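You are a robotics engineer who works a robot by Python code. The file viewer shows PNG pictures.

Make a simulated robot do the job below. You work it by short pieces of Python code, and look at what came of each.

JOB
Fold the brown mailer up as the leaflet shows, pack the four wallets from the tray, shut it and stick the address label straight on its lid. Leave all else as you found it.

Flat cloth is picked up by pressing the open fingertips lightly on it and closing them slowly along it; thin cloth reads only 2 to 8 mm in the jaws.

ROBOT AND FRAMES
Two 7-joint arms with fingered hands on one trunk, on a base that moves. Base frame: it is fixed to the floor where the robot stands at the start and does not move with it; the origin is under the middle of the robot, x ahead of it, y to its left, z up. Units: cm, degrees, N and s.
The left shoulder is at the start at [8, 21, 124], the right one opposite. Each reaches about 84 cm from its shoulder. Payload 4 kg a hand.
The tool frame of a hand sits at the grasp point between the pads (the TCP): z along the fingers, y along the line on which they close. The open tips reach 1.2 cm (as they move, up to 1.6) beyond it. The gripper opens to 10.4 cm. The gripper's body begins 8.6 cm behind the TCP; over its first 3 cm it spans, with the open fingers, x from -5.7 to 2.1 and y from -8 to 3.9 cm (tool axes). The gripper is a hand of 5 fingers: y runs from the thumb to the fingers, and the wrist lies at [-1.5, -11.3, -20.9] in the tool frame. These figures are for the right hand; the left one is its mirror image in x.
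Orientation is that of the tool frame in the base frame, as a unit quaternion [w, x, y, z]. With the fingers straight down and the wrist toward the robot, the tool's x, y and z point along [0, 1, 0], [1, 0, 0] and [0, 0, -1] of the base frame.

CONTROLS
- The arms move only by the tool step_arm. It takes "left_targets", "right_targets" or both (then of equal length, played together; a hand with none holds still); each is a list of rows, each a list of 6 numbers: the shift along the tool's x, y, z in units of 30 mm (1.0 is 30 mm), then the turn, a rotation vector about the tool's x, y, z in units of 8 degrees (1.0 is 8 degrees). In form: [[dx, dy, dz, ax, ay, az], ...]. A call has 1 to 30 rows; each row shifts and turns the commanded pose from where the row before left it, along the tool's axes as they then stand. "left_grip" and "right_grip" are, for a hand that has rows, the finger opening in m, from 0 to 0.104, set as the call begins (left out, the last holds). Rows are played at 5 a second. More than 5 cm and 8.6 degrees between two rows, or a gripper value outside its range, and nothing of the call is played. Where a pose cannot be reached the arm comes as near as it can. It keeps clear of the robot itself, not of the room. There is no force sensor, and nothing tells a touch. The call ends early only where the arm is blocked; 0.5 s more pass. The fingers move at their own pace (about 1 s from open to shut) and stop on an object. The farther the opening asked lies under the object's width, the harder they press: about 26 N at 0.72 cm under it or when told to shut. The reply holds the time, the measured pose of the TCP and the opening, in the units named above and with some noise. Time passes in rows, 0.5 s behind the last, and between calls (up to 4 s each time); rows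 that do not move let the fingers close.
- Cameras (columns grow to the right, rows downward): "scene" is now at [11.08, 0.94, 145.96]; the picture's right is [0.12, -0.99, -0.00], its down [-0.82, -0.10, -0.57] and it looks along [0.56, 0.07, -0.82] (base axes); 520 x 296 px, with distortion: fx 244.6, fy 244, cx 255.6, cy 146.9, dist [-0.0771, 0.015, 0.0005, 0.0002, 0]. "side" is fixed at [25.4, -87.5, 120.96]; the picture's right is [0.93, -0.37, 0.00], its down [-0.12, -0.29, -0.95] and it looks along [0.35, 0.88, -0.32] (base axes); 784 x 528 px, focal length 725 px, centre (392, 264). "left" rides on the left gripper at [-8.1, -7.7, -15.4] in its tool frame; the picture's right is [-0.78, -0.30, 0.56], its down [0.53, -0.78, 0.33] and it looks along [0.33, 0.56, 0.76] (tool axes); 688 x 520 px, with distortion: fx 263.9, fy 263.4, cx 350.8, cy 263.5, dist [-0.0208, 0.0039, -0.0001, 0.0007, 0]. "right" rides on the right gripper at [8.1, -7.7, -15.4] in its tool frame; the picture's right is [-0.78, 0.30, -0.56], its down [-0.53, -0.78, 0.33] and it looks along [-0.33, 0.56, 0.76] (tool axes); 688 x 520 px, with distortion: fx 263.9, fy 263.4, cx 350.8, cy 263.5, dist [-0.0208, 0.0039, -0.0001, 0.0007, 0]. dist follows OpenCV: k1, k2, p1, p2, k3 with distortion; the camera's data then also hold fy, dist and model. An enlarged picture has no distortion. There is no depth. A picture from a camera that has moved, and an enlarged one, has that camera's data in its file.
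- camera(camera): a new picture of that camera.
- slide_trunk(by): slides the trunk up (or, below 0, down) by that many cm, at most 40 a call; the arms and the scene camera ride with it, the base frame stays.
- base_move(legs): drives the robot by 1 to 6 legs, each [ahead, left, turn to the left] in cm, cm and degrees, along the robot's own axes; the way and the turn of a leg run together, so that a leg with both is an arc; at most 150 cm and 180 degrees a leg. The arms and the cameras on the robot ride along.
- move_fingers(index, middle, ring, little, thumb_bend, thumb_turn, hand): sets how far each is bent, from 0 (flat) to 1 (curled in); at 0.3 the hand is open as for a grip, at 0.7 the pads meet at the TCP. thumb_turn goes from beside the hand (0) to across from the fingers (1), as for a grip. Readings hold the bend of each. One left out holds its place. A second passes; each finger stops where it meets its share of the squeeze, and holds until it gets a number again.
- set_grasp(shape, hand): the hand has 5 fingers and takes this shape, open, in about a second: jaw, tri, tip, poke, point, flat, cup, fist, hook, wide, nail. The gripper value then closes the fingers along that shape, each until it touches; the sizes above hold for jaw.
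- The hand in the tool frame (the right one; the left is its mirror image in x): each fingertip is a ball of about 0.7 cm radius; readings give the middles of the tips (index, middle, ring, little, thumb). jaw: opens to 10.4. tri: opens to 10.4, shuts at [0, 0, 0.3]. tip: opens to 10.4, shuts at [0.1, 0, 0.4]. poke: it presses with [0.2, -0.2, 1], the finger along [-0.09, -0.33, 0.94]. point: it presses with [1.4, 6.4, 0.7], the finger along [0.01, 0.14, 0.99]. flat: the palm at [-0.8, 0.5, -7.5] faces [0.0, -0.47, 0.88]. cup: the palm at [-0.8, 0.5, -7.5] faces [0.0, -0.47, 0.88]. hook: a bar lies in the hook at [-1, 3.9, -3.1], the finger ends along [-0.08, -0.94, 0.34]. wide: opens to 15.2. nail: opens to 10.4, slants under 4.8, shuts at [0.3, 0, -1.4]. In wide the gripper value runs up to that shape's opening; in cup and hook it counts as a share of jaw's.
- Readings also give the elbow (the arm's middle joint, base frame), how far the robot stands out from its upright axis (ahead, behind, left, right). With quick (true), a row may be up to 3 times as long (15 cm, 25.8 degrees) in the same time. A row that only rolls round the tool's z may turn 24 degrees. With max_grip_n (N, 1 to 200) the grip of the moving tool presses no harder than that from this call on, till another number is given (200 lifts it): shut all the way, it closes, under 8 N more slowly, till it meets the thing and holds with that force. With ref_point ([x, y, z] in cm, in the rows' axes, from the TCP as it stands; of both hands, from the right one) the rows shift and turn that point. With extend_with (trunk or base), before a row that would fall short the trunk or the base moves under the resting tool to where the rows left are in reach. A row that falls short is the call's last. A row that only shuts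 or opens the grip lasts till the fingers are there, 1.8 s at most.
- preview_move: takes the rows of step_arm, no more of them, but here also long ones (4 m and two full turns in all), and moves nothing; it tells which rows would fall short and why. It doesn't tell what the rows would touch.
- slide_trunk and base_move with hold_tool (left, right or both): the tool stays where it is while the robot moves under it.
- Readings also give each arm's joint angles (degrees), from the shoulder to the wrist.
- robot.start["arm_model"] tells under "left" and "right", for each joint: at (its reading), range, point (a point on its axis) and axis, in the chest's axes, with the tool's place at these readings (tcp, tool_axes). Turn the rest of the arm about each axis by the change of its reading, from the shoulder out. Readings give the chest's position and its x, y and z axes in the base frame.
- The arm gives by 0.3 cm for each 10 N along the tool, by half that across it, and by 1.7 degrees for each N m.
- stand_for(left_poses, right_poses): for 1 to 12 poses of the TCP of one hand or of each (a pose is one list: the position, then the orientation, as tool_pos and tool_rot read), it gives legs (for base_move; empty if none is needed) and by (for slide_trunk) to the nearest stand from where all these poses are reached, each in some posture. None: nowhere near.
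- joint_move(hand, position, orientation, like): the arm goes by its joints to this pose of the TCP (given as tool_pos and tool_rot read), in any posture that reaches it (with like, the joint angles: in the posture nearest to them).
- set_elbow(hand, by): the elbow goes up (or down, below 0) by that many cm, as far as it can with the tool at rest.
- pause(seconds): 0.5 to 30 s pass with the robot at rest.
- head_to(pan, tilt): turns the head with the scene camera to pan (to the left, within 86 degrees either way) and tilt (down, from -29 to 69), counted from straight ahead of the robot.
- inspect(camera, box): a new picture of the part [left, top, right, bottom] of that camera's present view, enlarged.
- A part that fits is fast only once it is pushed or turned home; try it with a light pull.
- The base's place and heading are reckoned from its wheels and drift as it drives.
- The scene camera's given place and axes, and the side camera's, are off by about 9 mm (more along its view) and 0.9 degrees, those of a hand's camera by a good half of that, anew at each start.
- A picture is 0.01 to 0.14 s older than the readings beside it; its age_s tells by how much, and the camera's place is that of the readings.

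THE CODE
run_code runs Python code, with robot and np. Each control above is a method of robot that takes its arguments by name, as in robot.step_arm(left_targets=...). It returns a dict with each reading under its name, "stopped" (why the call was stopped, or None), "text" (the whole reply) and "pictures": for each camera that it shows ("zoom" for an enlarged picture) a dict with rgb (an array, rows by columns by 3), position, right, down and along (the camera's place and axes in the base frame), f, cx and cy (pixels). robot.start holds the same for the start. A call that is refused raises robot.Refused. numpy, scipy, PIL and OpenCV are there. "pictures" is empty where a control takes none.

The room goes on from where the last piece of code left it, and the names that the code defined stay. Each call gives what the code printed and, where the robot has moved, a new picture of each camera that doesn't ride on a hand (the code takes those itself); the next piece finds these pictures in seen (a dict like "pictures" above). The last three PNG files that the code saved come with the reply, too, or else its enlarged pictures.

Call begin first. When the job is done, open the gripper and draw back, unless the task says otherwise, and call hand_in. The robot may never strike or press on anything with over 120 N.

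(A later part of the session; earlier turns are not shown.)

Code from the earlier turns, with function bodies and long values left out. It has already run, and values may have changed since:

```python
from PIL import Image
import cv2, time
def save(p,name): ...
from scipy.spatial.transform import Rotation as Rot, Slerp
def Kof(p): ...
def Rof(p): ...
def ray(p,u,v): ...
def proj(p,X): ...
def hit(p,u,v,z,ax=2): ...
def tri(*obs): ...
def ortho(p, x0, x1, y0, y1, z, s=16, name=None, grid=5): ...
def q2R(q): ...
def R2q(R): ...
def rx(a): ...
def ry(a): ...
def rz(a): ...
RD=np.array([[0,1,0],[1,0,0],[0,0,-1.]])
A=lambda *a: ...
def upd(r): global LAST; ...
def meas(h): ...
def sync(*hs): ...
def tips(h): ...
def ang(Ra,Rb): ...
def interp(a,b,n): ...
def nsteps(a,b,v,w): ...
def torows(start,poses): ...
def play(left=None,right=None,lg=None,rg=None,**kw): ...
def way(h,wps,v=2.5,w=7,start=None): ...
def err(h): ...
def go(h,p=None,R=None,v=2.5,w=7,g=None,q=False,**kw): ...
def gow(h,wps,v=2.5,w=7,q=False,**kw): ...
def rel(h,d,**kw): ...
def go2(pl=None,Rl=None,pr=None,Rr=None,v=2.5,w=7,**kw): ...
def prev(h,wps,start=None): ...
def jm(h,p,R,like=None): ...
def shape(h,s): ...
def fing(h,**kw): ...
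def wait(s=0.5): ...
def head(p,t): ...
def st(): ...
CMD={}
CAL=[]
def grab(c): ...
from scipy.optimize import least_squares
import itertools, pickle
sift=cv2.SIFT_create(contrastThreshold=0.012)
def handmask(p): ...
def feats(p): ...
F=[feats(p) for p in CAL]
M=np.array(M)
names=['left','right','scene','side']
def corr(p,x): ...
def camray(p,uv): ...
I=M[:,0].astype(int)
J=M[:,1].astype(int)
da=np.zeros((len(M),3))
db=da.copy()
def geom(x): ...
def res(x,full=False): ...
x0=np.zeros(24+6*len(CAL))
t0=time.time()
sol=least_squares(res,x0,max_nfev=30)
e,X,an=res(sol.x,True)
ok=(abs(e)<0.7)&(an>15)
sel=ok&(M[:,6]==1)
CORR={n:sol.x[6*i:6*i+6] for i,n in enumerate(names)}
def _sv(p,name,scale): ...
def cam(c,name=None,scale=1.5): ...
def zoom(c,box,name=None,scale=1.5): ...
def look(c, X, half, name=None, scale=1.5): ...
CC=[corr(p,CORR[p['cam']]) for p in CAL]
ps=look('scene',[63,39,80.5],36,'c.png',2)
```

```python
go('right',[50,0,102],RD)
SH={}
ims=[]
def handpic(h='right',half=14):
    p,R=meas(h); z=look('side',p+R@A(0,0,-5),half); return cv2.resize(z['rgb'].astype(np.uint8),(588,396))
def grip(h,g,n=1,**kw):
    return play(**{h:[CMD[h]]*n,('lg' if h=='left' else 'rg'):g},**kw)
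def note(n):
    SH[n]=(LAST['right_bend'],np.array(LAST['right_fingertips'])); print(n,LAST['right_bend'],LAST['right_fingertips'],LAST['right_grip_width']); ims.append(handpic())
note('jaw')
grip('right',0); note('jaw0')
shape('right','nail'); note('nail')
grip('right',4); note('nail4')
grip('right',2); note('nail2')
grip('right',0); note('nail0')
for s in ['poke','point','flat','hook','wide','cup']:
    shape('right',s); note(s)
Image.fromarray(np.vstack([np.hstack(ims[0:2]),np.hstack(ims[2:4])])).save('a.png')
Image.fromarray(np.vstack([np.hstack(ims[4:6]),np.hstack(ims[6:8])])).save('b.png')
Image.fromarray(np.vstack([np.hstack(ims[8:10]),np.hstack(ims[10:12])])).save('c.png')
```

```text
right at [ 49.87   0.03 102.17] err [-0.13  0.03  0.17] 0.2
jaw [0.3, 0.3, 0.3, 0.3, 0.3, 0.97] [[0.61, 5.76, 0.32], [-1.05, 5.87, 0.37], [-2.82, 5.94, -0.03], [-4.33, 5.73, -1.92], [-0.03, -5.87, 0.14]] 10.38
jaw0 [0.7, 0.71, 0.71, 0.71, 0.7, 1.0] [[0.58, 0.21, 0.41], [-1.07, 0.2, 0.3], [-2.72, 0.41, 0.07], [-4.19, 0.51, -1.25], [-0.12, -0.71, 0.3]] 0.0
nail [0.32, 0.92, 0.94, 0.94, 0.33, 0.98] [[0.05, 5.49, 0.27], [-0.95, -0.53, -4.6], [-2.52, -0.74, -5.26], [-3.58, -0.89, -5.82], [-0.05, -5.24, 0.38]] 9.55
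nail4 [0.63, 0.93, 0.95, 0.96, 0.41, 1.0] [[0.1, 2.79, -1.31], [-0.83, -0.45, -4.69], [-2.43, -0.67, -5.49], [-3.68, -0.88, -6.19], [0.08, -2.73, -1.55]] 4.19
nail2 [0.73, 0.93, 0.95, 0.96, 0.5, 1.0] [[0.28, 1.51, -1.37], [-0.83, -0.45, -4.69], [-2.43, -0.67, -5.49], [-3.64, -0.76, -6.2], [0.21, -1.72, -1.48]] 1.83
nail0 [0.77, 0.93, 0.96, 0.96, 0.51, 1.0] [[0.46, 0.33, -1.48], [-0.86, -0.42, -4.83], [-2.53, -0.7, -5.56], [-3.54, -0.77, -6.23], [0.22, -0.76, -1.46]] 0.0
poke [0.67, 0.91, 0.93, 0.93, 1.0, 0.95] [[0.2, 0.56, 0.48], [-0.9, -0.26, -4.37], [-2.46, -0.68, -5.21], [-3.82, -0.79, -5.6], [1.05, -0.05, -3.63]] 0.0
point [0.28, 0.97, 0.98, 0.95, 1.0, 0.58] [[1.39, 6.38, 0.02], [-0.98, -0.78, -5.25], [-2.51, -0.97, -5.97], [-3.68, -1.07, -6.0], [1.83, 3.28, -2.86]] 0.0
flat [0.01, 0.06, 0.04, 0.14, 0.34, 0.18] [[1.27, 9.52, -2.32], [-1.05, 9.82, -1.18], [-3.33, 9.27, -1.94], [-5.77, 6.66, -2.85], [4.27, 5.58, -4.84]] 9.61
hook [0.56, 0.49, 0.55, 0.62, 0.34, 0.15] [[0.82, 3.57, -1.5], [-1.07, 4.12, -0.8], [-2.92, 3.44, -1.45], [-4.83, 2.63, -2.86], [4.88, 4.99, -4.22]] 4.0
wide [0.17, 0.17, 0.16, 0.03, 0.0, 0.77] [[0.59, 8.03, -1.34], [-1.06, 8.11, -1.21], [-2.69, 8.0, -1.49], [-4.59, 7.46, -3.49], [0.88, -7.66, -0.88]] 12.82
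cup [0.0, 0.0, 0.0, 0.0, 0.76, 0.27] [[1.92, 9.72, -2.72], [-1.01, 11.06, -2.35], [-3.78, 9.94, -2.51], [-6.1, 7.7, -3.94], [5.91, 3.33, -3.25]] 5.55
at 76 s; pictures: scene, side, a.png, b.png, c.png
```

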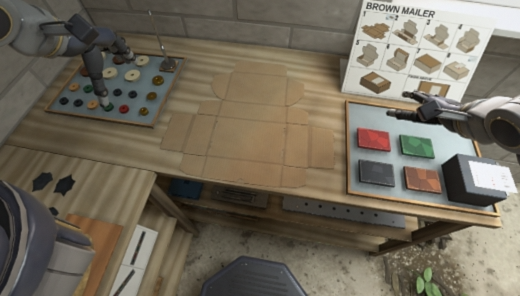

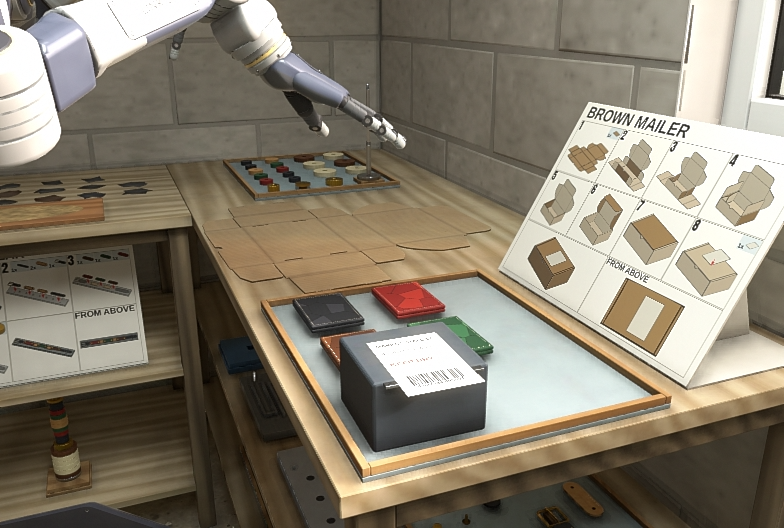

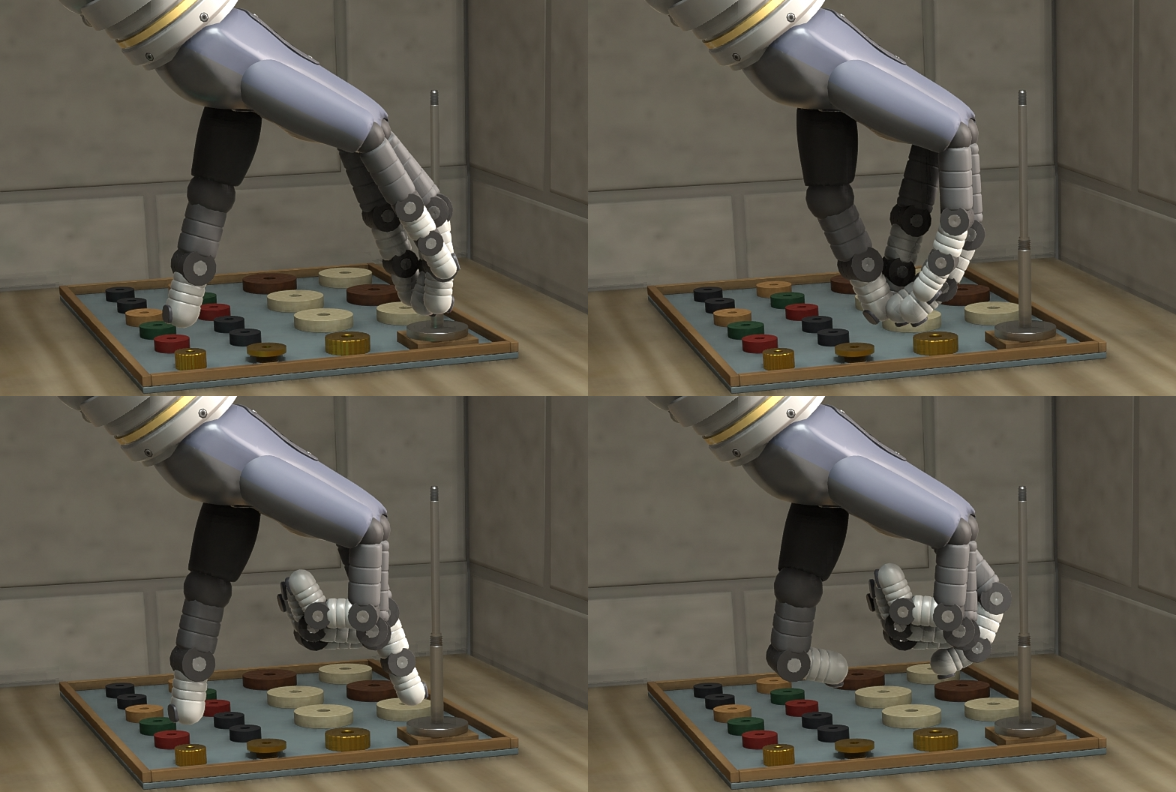

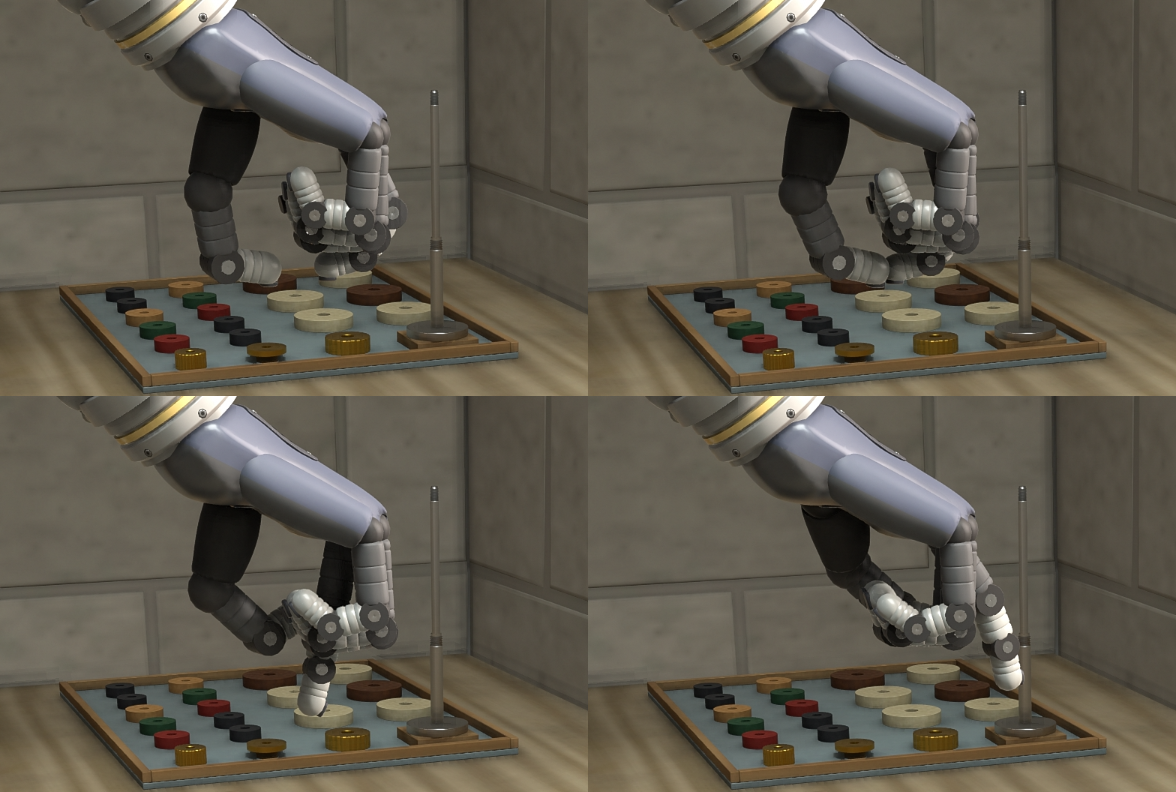

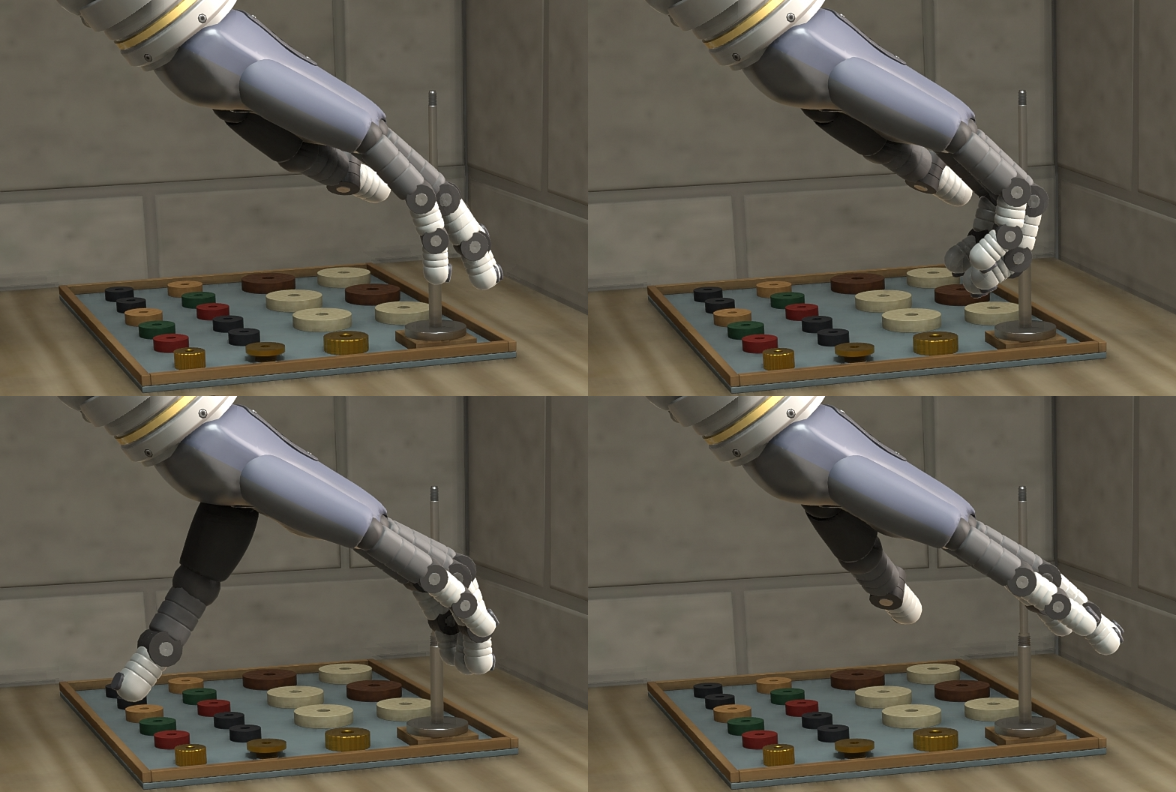

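```python
shape('right','jaw')
FB={}
ims=[]
for b in [0,0.1,0.2,0.3,0.4,0.5,0.6,0.7,0.8,0.9,1.0]:
    fing('right',index=b,middle=b,ring=b,little=b,thumb_bend=0,thumb_turn=1); wait(0.5)
    FB[b]=np.array(LAST['right_fingertips']); print(b,LAST['right_bend'],LAST['right_fingertips'])
    if b in (0,0.2,0.5,0.8): ims.append(handpic())
Image.fromarray(np.vstack([np.hstack(ims[0:2]),np.hstack(ims[2:4])])).save('a.png')
TB={}
fing('right',index=0,middle=0,ring=0,little=0)
for tt in [1,0.75,0.5,0.25,0]:
    for b in [0,0.3,0.5,0.7,1]:
        fing('right',thumb_bend=b,thumb_turn=tt); TB[tt,b]=np.array(LAST['right_fingertips'][4]); print(tt,b,LAST['right_bend'][4:],TB[tt,b],end=' | ')
    print()
shape('right','nail'); grip('right',4)
p,R=meas('right'); look('side',p+R@A(0,0,-2),6,'b.png',1.5); look('right',p+R@A(0,0,-2),6,'c.png',1.5);
```

```text
0 [0.11, 0.0, 0.0, 0.09, 0.04, 0.97] [[0.95, 8.28, -1.1], [-1.12, 10.58, -1.9], [-3.33, 9.8, -2.39], [-5.11, 7.04, -2.88], [0.25, -7.88, -0.82]]
0.1 [0.1, 0.1, 0.1, 0.1, 0.04, 0.97] [[1.04, 8.37, -1.19], [-1.13, 9.31, -0.81], [-2.98, 8.56, -1.36], [-5.07, 7.12, -3.01], [0.25, -7.88, -0.82]]
0.2 [0.19, 0.2, 0.2, 0.2, 0.0, 0.98] [[0.77, 7.26, -0.4], [-1.13, 7.6, -0.03], [-2.89, 7.31, -0.48], [-4.71, 6.45, -2.36], [0.25, -7.88, -0.82]]
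0.3 [0.33, 0.3, 0.3, 0.31, 0.0, 0.98] [[0.56, 5.65, 0.24], [-1.16, 5.83, 0.37], [-2.69, 5.97, 0.02], [-4.28, 5.59, -1.87], [0.25, -7.88, -0.82]]
0.4 [0.4, 0.4, 0.4, 0.43, 0.0, 0.98] [[0.63, 4.66, 0.42], [-1.12, 4.61, 0.37], [-2.55, 4.76, -0.06], [-4.17, 4.34, -1.29], [0.25, -7.88, -0.82]]
0.5 [0.5, 0.5, 0.5, 0.41, 0.0, 0.98] [[0.64, 3.34, 0.43], [-1.13, 3.42, 0.47], [-2.65, 3.43, -0.05], [-4.54, 4.69, -1.4], [0.25, -7.88, -0.82]]
0.6 [0.6, 0.6, 0.6, 0.6, 0.0, 0.98] [[0.54, 2.02, 0.36], [-1.06, 1.93, 0.44], [-2.79, 2.09, 0.04], [-4.27, 2.34, -1.22], [0.25, -7.88, -0.82]]
0.7 [0.7, 0.7, 0.7, 0.7, 0.0, 0.98] [[0.6, 0.69, 0.34], [-1.12, 0.69, 0.43], [-2.73, 0.84, 0.02], [-4.35, 0.99, -1.18], [0.25, -7.88, -0.82]]
0.8 [0.8, 0.8, 0.8, 0.8, 0.0, 0.98] [[0.38, -1.06, -1.25], [-1.0, -1.0, -1.62], [-2.44, -1.05, -2.04], [-3.64, -0.95, -2.73], [0.25, -7.88, -0.82]]
0.9 [0.9, 0.9, 0.9, 0.9, 0.0, 0.98] [[0.44, -1.66, -3.81], [-0.88, -1.44, -3.89], [-2.38, -1.72, -4.21], [-3.39, -1.51, -4.91], [0.25, -7.88, -0.82]]
1.0 [1.0, 1.0, 1.0, 1.0, 0.0, 0.98] [[0.47, -0.59, -5.7], [-0.93, -0.66, -5.84], [-2.49, -1.03, -6.25], [-3.6, -1.08, -6.61], [0.25, -7.88, -0.82]]
1 0 [0.0, 0.98] [ 0.25 -7.88 -0.82] | 1 0.3 [0.33, 0.98] [-0.03 -5.91  0.23] | 1 0.5 [0.2, 1.0] [ 0.05 -5.01  0.31] | 1 0.7 [0.32, 1.0] [-0.21 -1.74  0.53] | 1 1 [0.78, 0.83] [ 0.52  1.74 -0.47] | 
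0.75 0 [0.12, 0.73] [ 3.97 -7.28 -1.04] | 0.75 0.3 [0.31, 0.76] [ 3.79 -6.05 -0.34] | 0.75 0.5 [0.32, 0.83] [ 3.49 -5.12 -0.19] | 0.75 0.7 [0.78, 0.66] [ 3.19 -1.6   0.19] | 0.75 1 [1.0, 0.33] [ 2.68  3.47 -3.25] | 
0.5 0 [0.16, 0.38] [ 7.84 -6.21 -3.01] | 0.5 0.3 [0.32, 0.52] [ 7.1  -5.6  -2.06] | 0.5 0.5 [0.32, 0.56] [ 6.98 -4.5  -1.68] | 0.5 0.7 [0.32, 0.46] [ 6.25 -1.94 -0.99] | 0.5 1 [0.98, 0.25] [ 3.42  3.57 -3.62] | 
0.25 0 [0.06, 0.25] [ 9.6  -5.9  -5.56] | 0.25 0.3 [0.34, 0.24] [ 9.59 -4.4  -4.78] | 0.25 0.5 [0.45, 0.24] [ 8.95 -2.09 -4.07] | 0.25 0.7 [0.73, 0.25] [ 7.96  0.33 -3.36] | 0.25 1 [1.0, 0.23] [ 3.73  4.04 -4.52] | 
0 0 [0.25, 0.01] [10.86 -3.69 -8.52] | 0 0.3 [0.29, 0.01] [10.79 -2.78 -8.02] | 0 0.5 [0.41, 0.09] [10.09 -0.4  -7.56] | 0 0.7 [0.34, 0.11] [ 9.19  1.78 -6.59] | 0 1 [1.0, 0.24] [ 5.24  4.24 -5.31] |
at 128 s; pictures: scene, side, a.png, b.png, c.png
```

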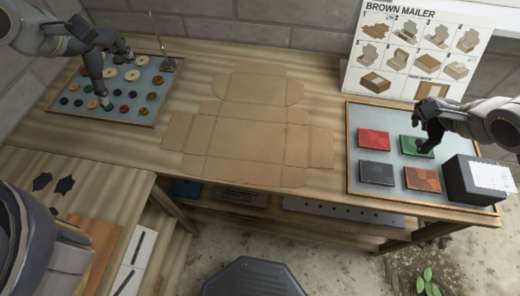

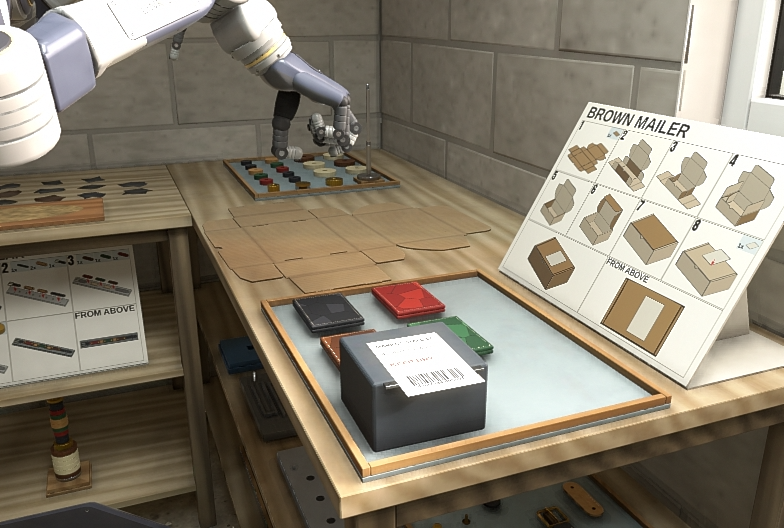

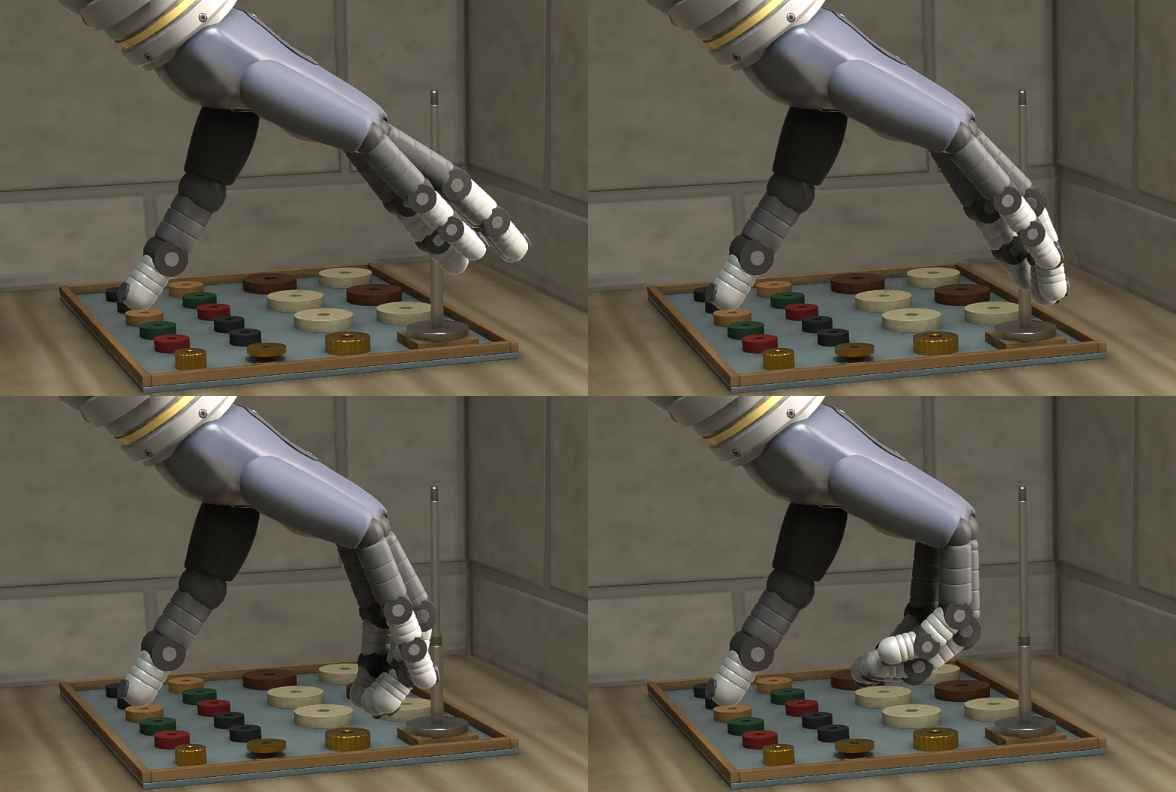

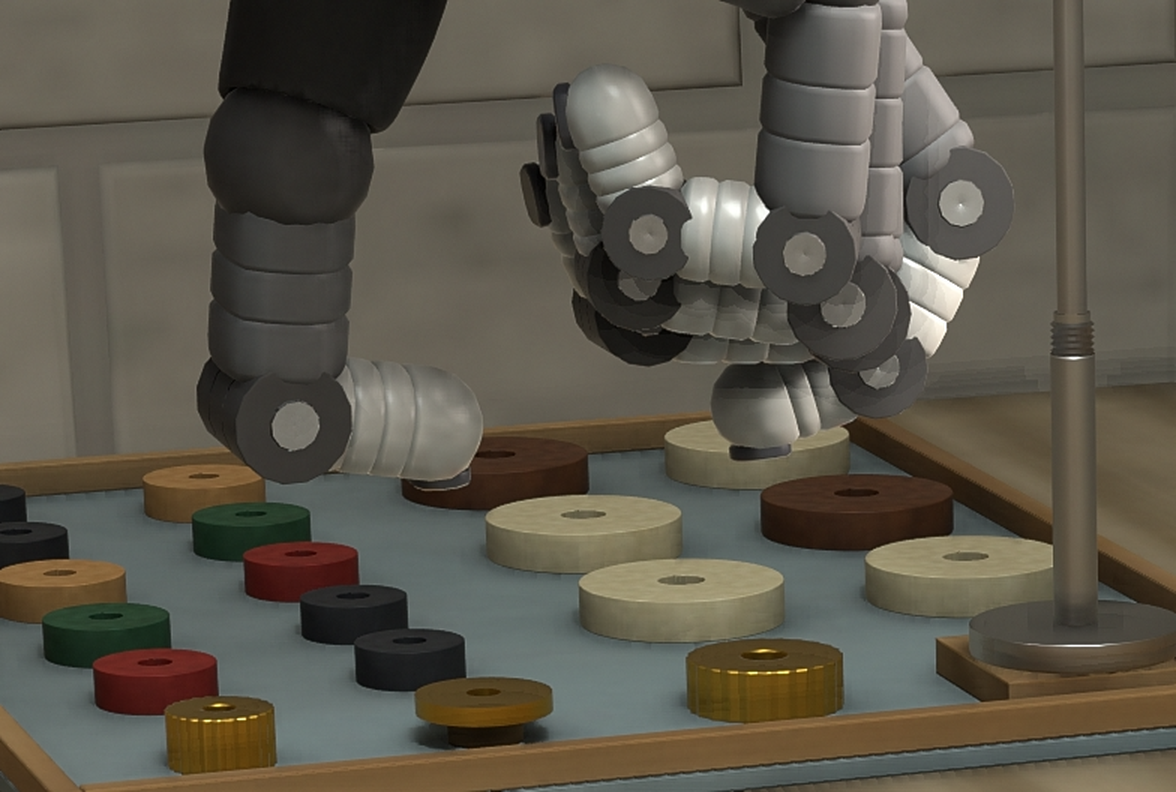

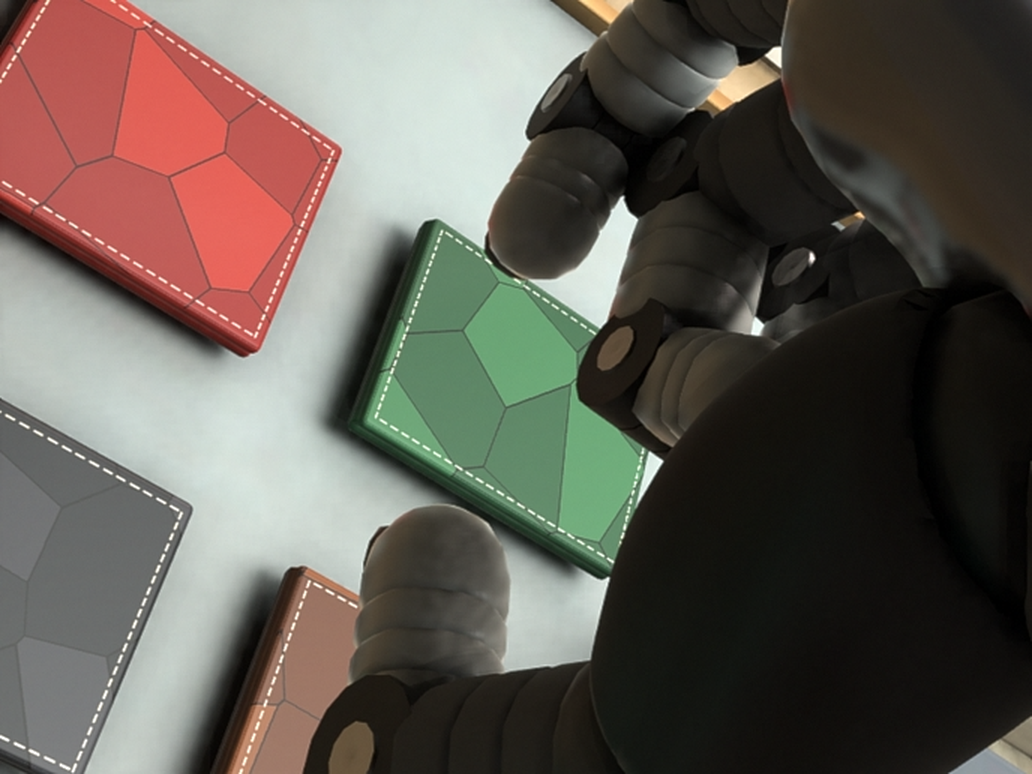

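```python
shape('right','point'); go('right',[42,8,105],RD)
BOX={'c':A(56.6,38.8,80.3),'a':2.6}
def B(u,v,z=0): return BOX['c']+rz(BOX['a'])@A(u,v,z)
def Bi(X): return (np.array(X)-BOX['c'])@rz(BOX['a'])
RL=rz(-80)@RD
print(prev('left',[([58,41,95],RL),([58,41,81.2],RL),([52,41,81.2],RL)]))
gow('left',[([58,41,95],RL),([58,41,83],RL)])
for z in [82.2,81.9,81.7,81.5,81.3,81.1]:
    go('left',[58,41,z],q=True); print(z,meas('left')[0],err('left')[1],tips('left')[:,2],np.array(LAST['left_fingertips'])[[0,1,4]].ravel())
st()
look('side',[58,41,84],14,'a.png');
```

```text
right at [ 42.07   8.12 105.12] err [0.07 0.12 0.12] 0.16
every row is in reach
left fingertips at the last pose, as now bent (base frame): [[52.3, 35.1, 80.9], [54.0, 35.3, 80.8], [55.7, 35.5, 81.2], [57.1, 36.1, 83.1], [50.9, 46.7, 81.0]]
left at [58.03 40.84 82.9 ] err [ 0.03 -0.16 -0.1 ] 0.39
82.2 [57.98 40.91 82.3 ] 0.29 [81.94 81.88 82.28 84.11 82.14] [-0.61  5.81  0.35  1.08  5.9   0.4  -0.05 -5.86  0.17]
81.9 [57.88 40.98 81.94] 0.21 [81.58 81.53 81.92 83.76 81.78] [-0.61  5.81  0.35  1.08  5.9   0.4  -0.05 -5.86  0.17]
81.7 [57.91 40.98 81.6 ] 0.21 [81.24 81.19 81.58 83.42 81.44] [-0.61  5.81  0.35  1.08  5.9   0.4  -0.05 -5.86  0.17]
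81.5 [57.88 40.83 81.53] 0.29 [81.17 81.11 81.51 83.34 81.37] [-0.61  5.81  0.35  1.08  5.9   0.4  -0.05 -5.86  0.17]
81.3 [57.92 40.97 81.53] 0.35 [81.19 81.14 81.53 83.36 81.35] [-0.61  5.81  0.35  1.08  5.9   0.4  -0.05 -5.86  0.17]
81.1 [57.95 41.02 81.52] 0.34 [81.21 81.15 81.55 83.39 81.31] [-0.61  5.81  0.35  1.08  5.9   0.4  -0.05 -5.86  0.17]
left [57.95 41.02 81.52] err [-0.05  0.02  0.42] 0.34 J [36.4, 53.4, -77.7, 58.5, 88.2, -63.8, -70.3] elb [30.38, 64.87, 106.25] w 10.31 jaw
right [ 41.97   8.02 105.04] err [-0.03  0.02  0.04] 0.2 J [67.1, 73.7, -76.9, 136.7, 54.1, -93.6, 59.8] elb [21.55, -20.11, 115.31] w 0.0 point
base [4.36, 28.16, 0.1] chest [4.44, 28.02, 124.2] out [60.4, 27.0, 44.1, 55.3] t 138.1
at 138 s; pictures: scene, side, a.png
```

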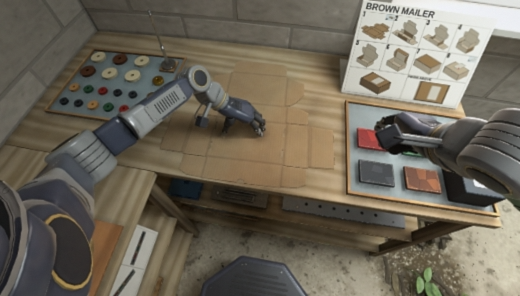

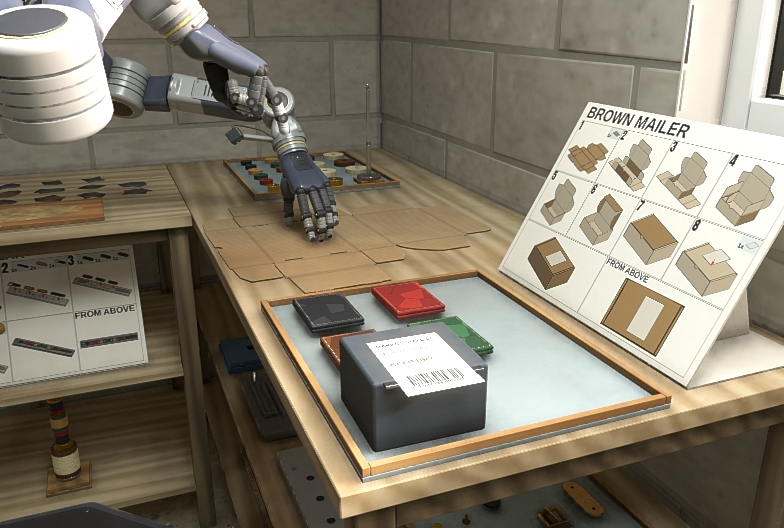

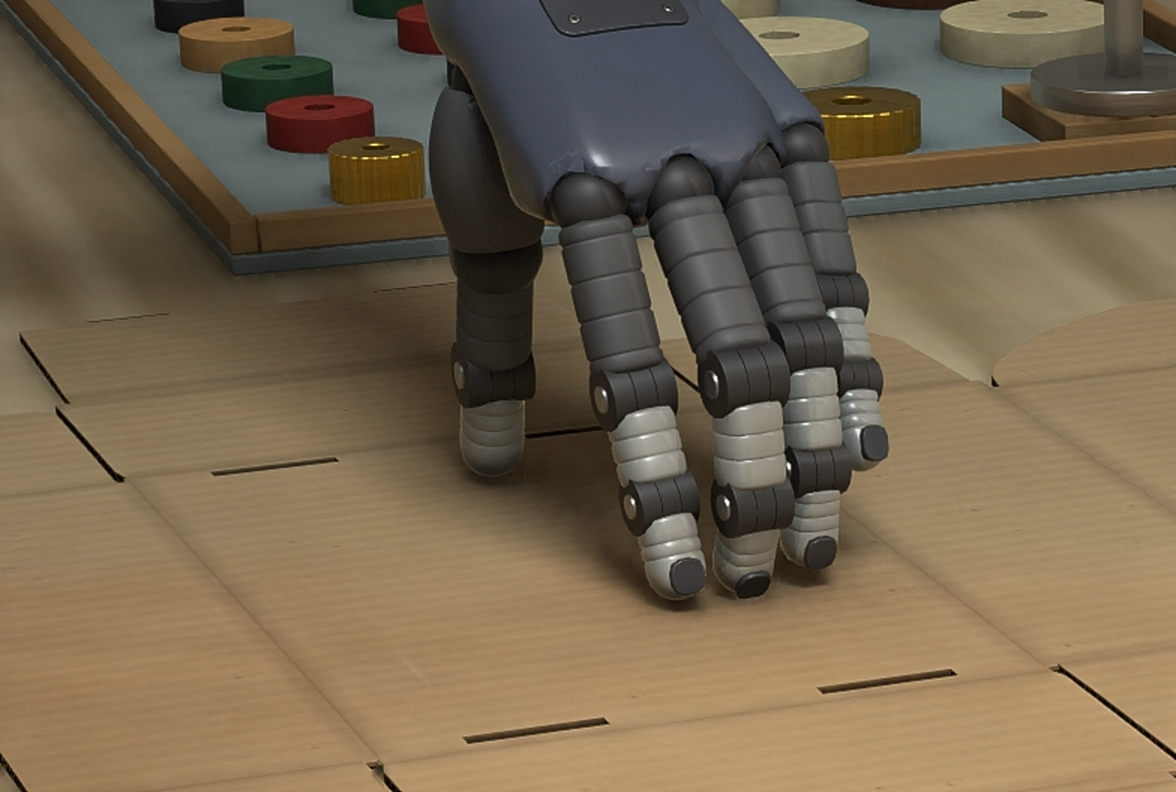

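```python
BOX['c']=A(56.6,38.8,80.3)
def rigid(pose,c0,c1,da):
    return (c1+rz(da)@(pose[0]-c0), rz(da)@pose[1])
go('left',[58,41,81.2],q=True)
c1=A(52.1,38.8,80.3)
p,R=rigid(CMD['left'],BOX['c'],c1,-2.6)
go('left',p,R,v=0.5); BOX['c']=c1; BOX['a']=0
def top(x0=32,x1=92,y0=7,y1=70,z=80.45,name='a.png',c='scene',s=16):
    p=look(c,[(x0+x1)/2,(y0+y1)/2,z],max(x1-x0,y1-y0)*0.72); ortho(p,x0,x1,y0,y1,z,s=s,name=name); return p
head(12,58); top();
```

```text
left at [53.61 40.95 81.54] err [0.01 0.02 0.34] 0.36
at 142 s; pictures: scene, side, a.png
```

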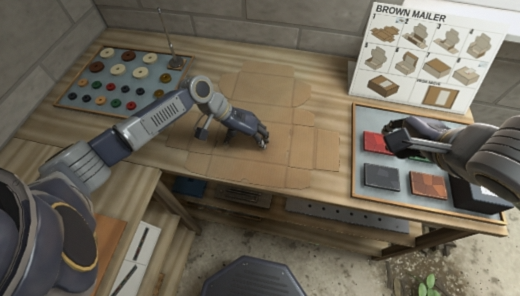

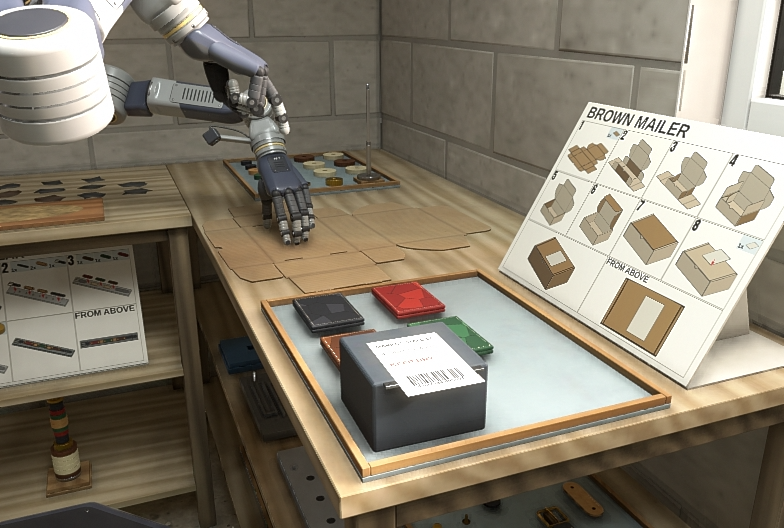

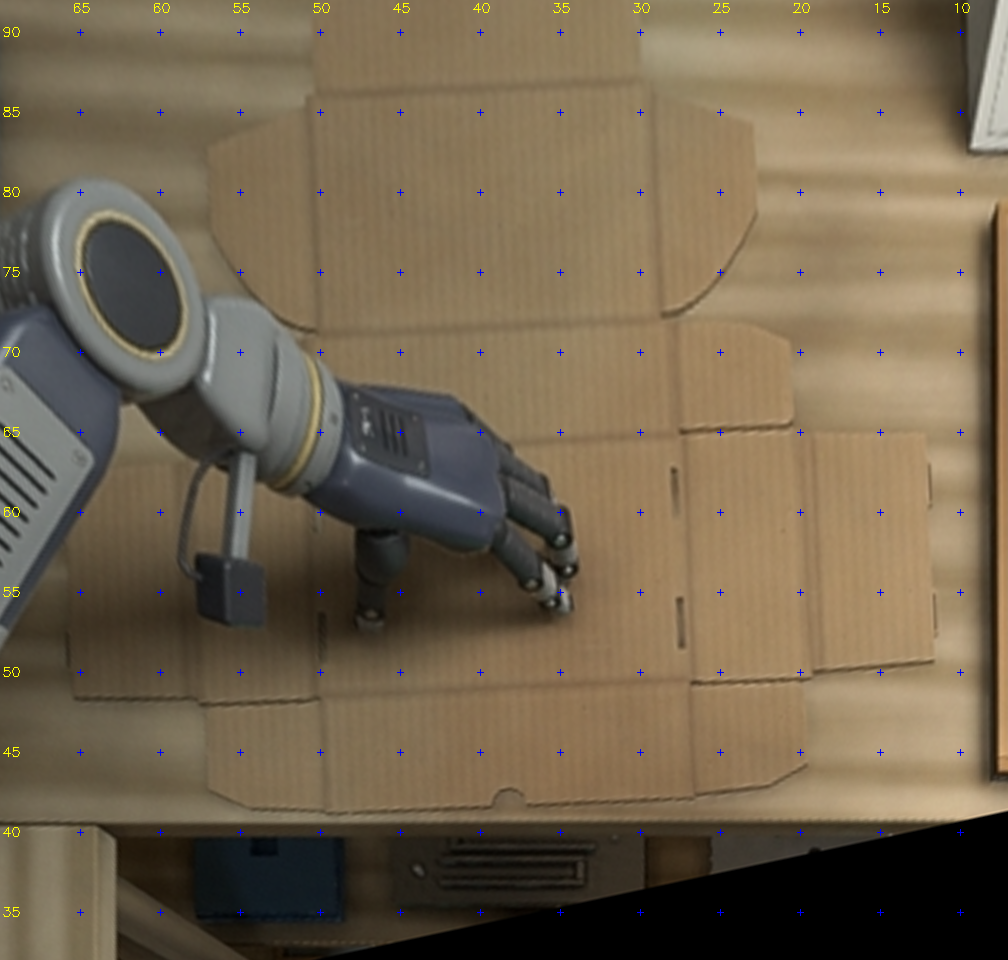

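```python
BOX['c']=A(56.6,38.8,80.3);BOX['a']=2.6
rel('left',[0,0,3],q=True)
fing('left',index=0.15,middle=0.1,ring=0.1,little=0.1,thumb_bend=0,thumb_turn=1); wait()
print(LAST['left_fingertips'])
RL=rz(-85)@RD
gow('left',[([57.5,39.5,83],RL),([57.5,39.5,81.2],RL)])
for z in [80.7,80.4,80.2,80.0]:
    go('left',[57.5,39.5,z],q=True); print(z,meas('left')[0],err('left')[1],tips('left')[:,2],np.array(LAST['left_fingertips'])[[0,1,4]].ravel())
look('side',[58,41,84],14,'b.png');
rel('left',[-2,0,0],v=0.4)
top();
```

```text
[[-0.76, 7.75, -0.57], [1.15, 9.36, -0.85], [3.1, 8.63, -1.41], [4.96, 7.01, -2.96], [-0.21, -7.92, -0.74]]
left at [57.19 39.35 81.15] err [-0.31 -0.15 -0.05] 0.22
80.7 [57.3  39.54 80.69] 0.29 [81.41 81.53 82.09 83.63 81.47] [-0.8   7.7  -0.72  1.15  9.36 -0.85 -0.15 -7.88 -0.78]
80.4 [57.37 39.47 80.36] 0.29 [81.08 81.2  81.76 83.3  81.14] [-0.8   7.7  -0.72  1.15  9.36 -0.85 -0.15 -7.88 -0.78]
80.2 [57.3  39.41 80.21] 0.22 [80.98 81.06 81.61 83.16 80.99] [-0.82  7.76 -0.77  1.15  9.36 -0.85 -0.15 -7.88 -0.78]
80.0 [57.37 39.45 80.06] 0.49 [80.93 80.89 81.44 82.99 80.89] [-0.91  8.03 -0.88  1.15  9.36 -0.85 -0.62 -7.95 -0.81]
left at [55.38 39.4  80.07] err [-0.12 -0.1   0.07] 0.53
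at 149 s; pictures: scene, side, b.png, a.png
```

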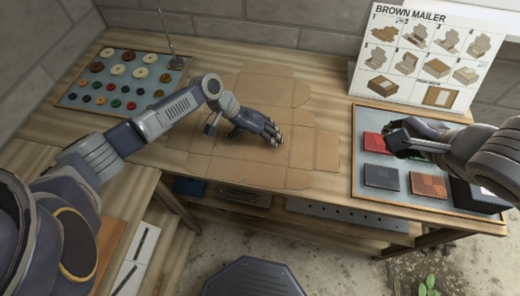

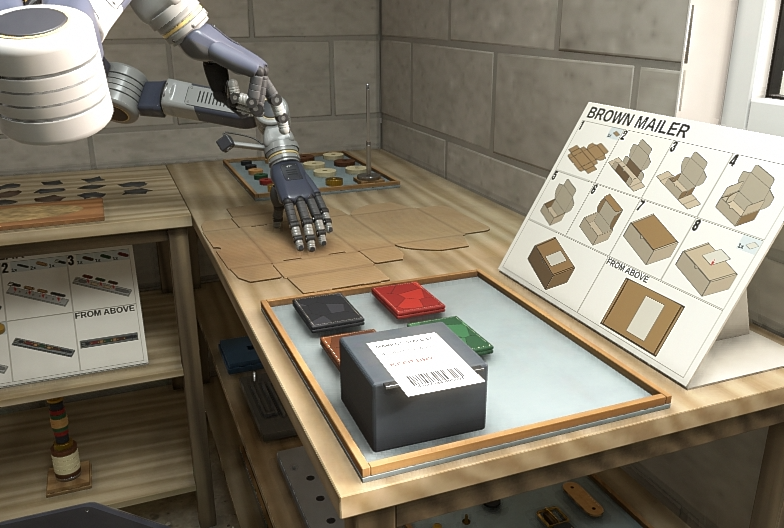

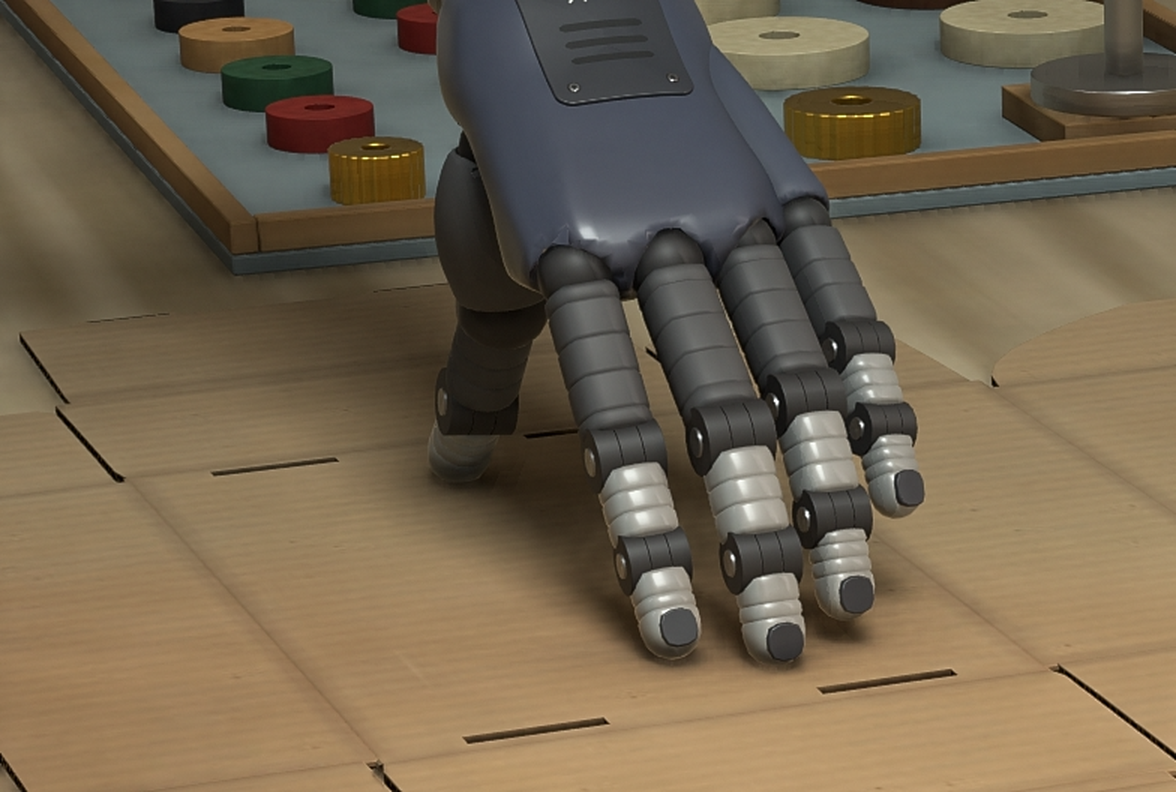

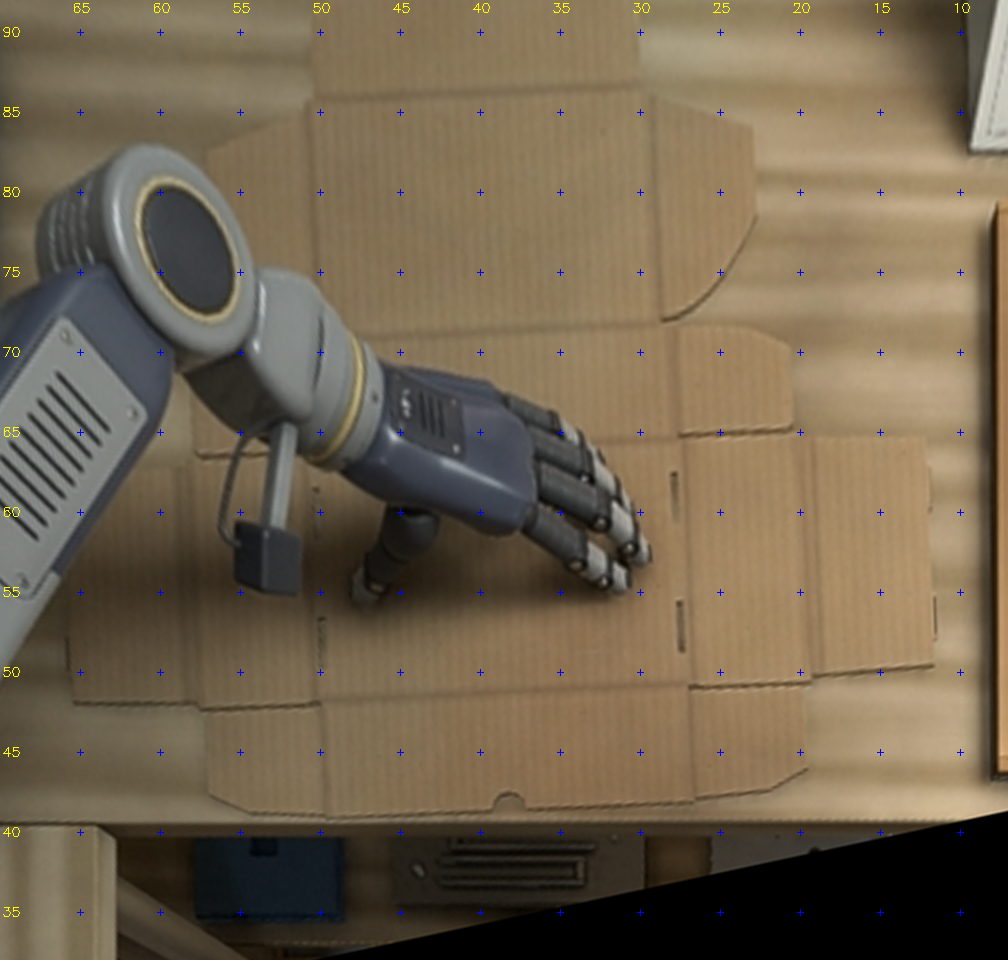

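```python
for z in [79.7,79.4]:
    go('left',[55.5,39.4,z],q=True); print(z,meas('left')[0],err('left')[1],tips('left')[:,2],np.array(LAST['left_fingertips'])[[0,1,4]].ravel())
rel('left',[-2,0,0],v=0.3); print(tips('left'))
top();
```

```text
79.7 [55.36 39.32 80.15] 0.34 [81.16 80.88 81.58 83.13 80.9 ] [-0.89  8.01 -1.    1.27  9.27 -0.71  0.32 -7.81 -0.77]
79.4 [55.42 39.36 80.  ] 0.5 [81.   80.85 81.46 83.01 80.89] [-0.84  8.01 -0.97  1.19  9.31 -0.81  1.03 -7.78 -0.92]
left at [53.48 39.41 79.78] err [-0.02  0.01  0.38] 1.09
[[53.77 31.35 80.9 ]
 [55.39 30.32 80.88]
 [57.35 31.13 81.36]
 [59.05 32.94 82.88]
 [56.18 46.83 80.96]]
at 153 s; pictures: scene, side, a.png
```

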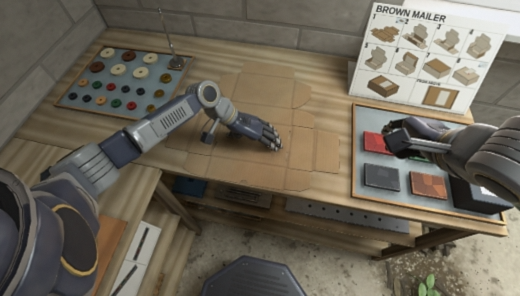

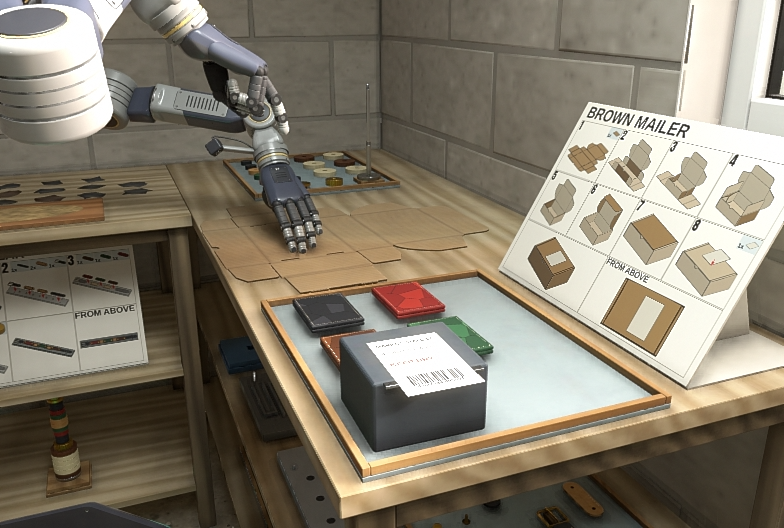

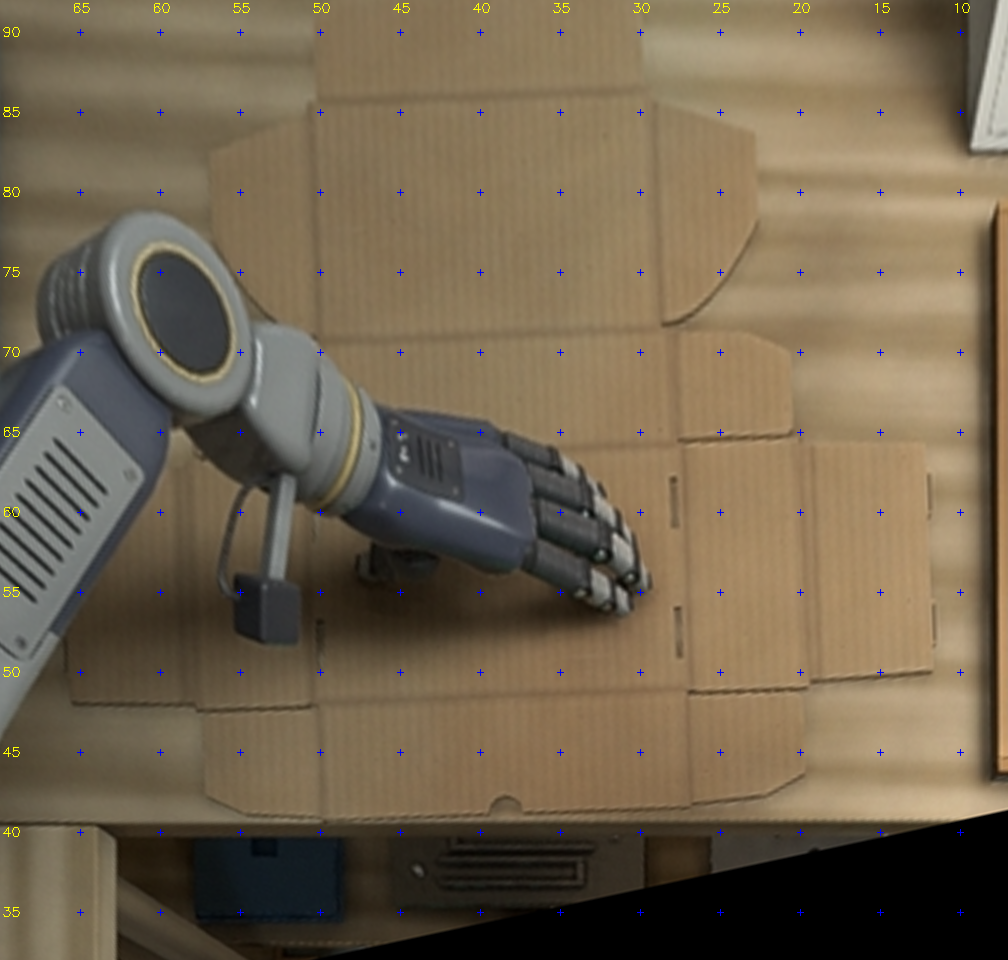

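```python
gow('left',[([54.5,39.4,80.6],None),([54.5,39.4,85],None)],v=1)
fing('left',index=0.17,middle=0.12,ring=0.12,little=0.1,thumb_bend=0.3,thumb_turn=0.3); wait()
print(LAST['left_fingertips'])
RL=rz(0)@RD
gow('left',[([50,39.5,86],RL),([50,39.5,81.4],RL)])
def tipinfo(h='left'): print(meas(h)[0],*err(h),'tips',tips(h)[:3].ravel())
for z in [80.8,80.5,80.3]:
    go('left',[50,39.5,z],q=True); tipinfo()
rel('left',[-2.5,0,0],v=0.3); tipinfo()
top();
```

```text
left at [54.41 39.3  85.01] err [-0.09 -0.1   0.01] 0.17
[[-0.81, 7.51, -0.51], [1.06, 9.05, -0.63], [3.12, 8.37, -1.2], [4.96, 7.01, -2.96], [-4.14, -6.09, -0.53]]
left at [49.92 39.43 81.41] err [-0.08 -0.07  0.01] 0.3
[49.93 39.34 80.82] [-0.07 -0.16  0.02] 0.3 tips [57.44 38.51 81.3  59.07 40.38 81.32 58.31 42.43 81.99]
[49.95 39.37 80.61] [-0.05 -0.13  0.11] 0.3 tips [57.46 38.54 81.09 59.09 40.41 81.11 58.33 42.46 81.78]
[49.89 39.45 80.34] [-0.11 -0.05  0.04] 0.2 tips [57.28 38.59 80.98 58.92 40.52 80.9  58.27 42.54 81.53]
left at [47.41 39.45 80.42] err [-0.09 -0.05  0.12] 0.2
[47.41 39.45 80.42] [-0.09 -0.05  0.12] 0.2 tips [55.16 38.65 81.03 56.38 40.47 80.9  55.79 42.54 81.61]
at 164 s; pictures: scene, side, a.png
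```

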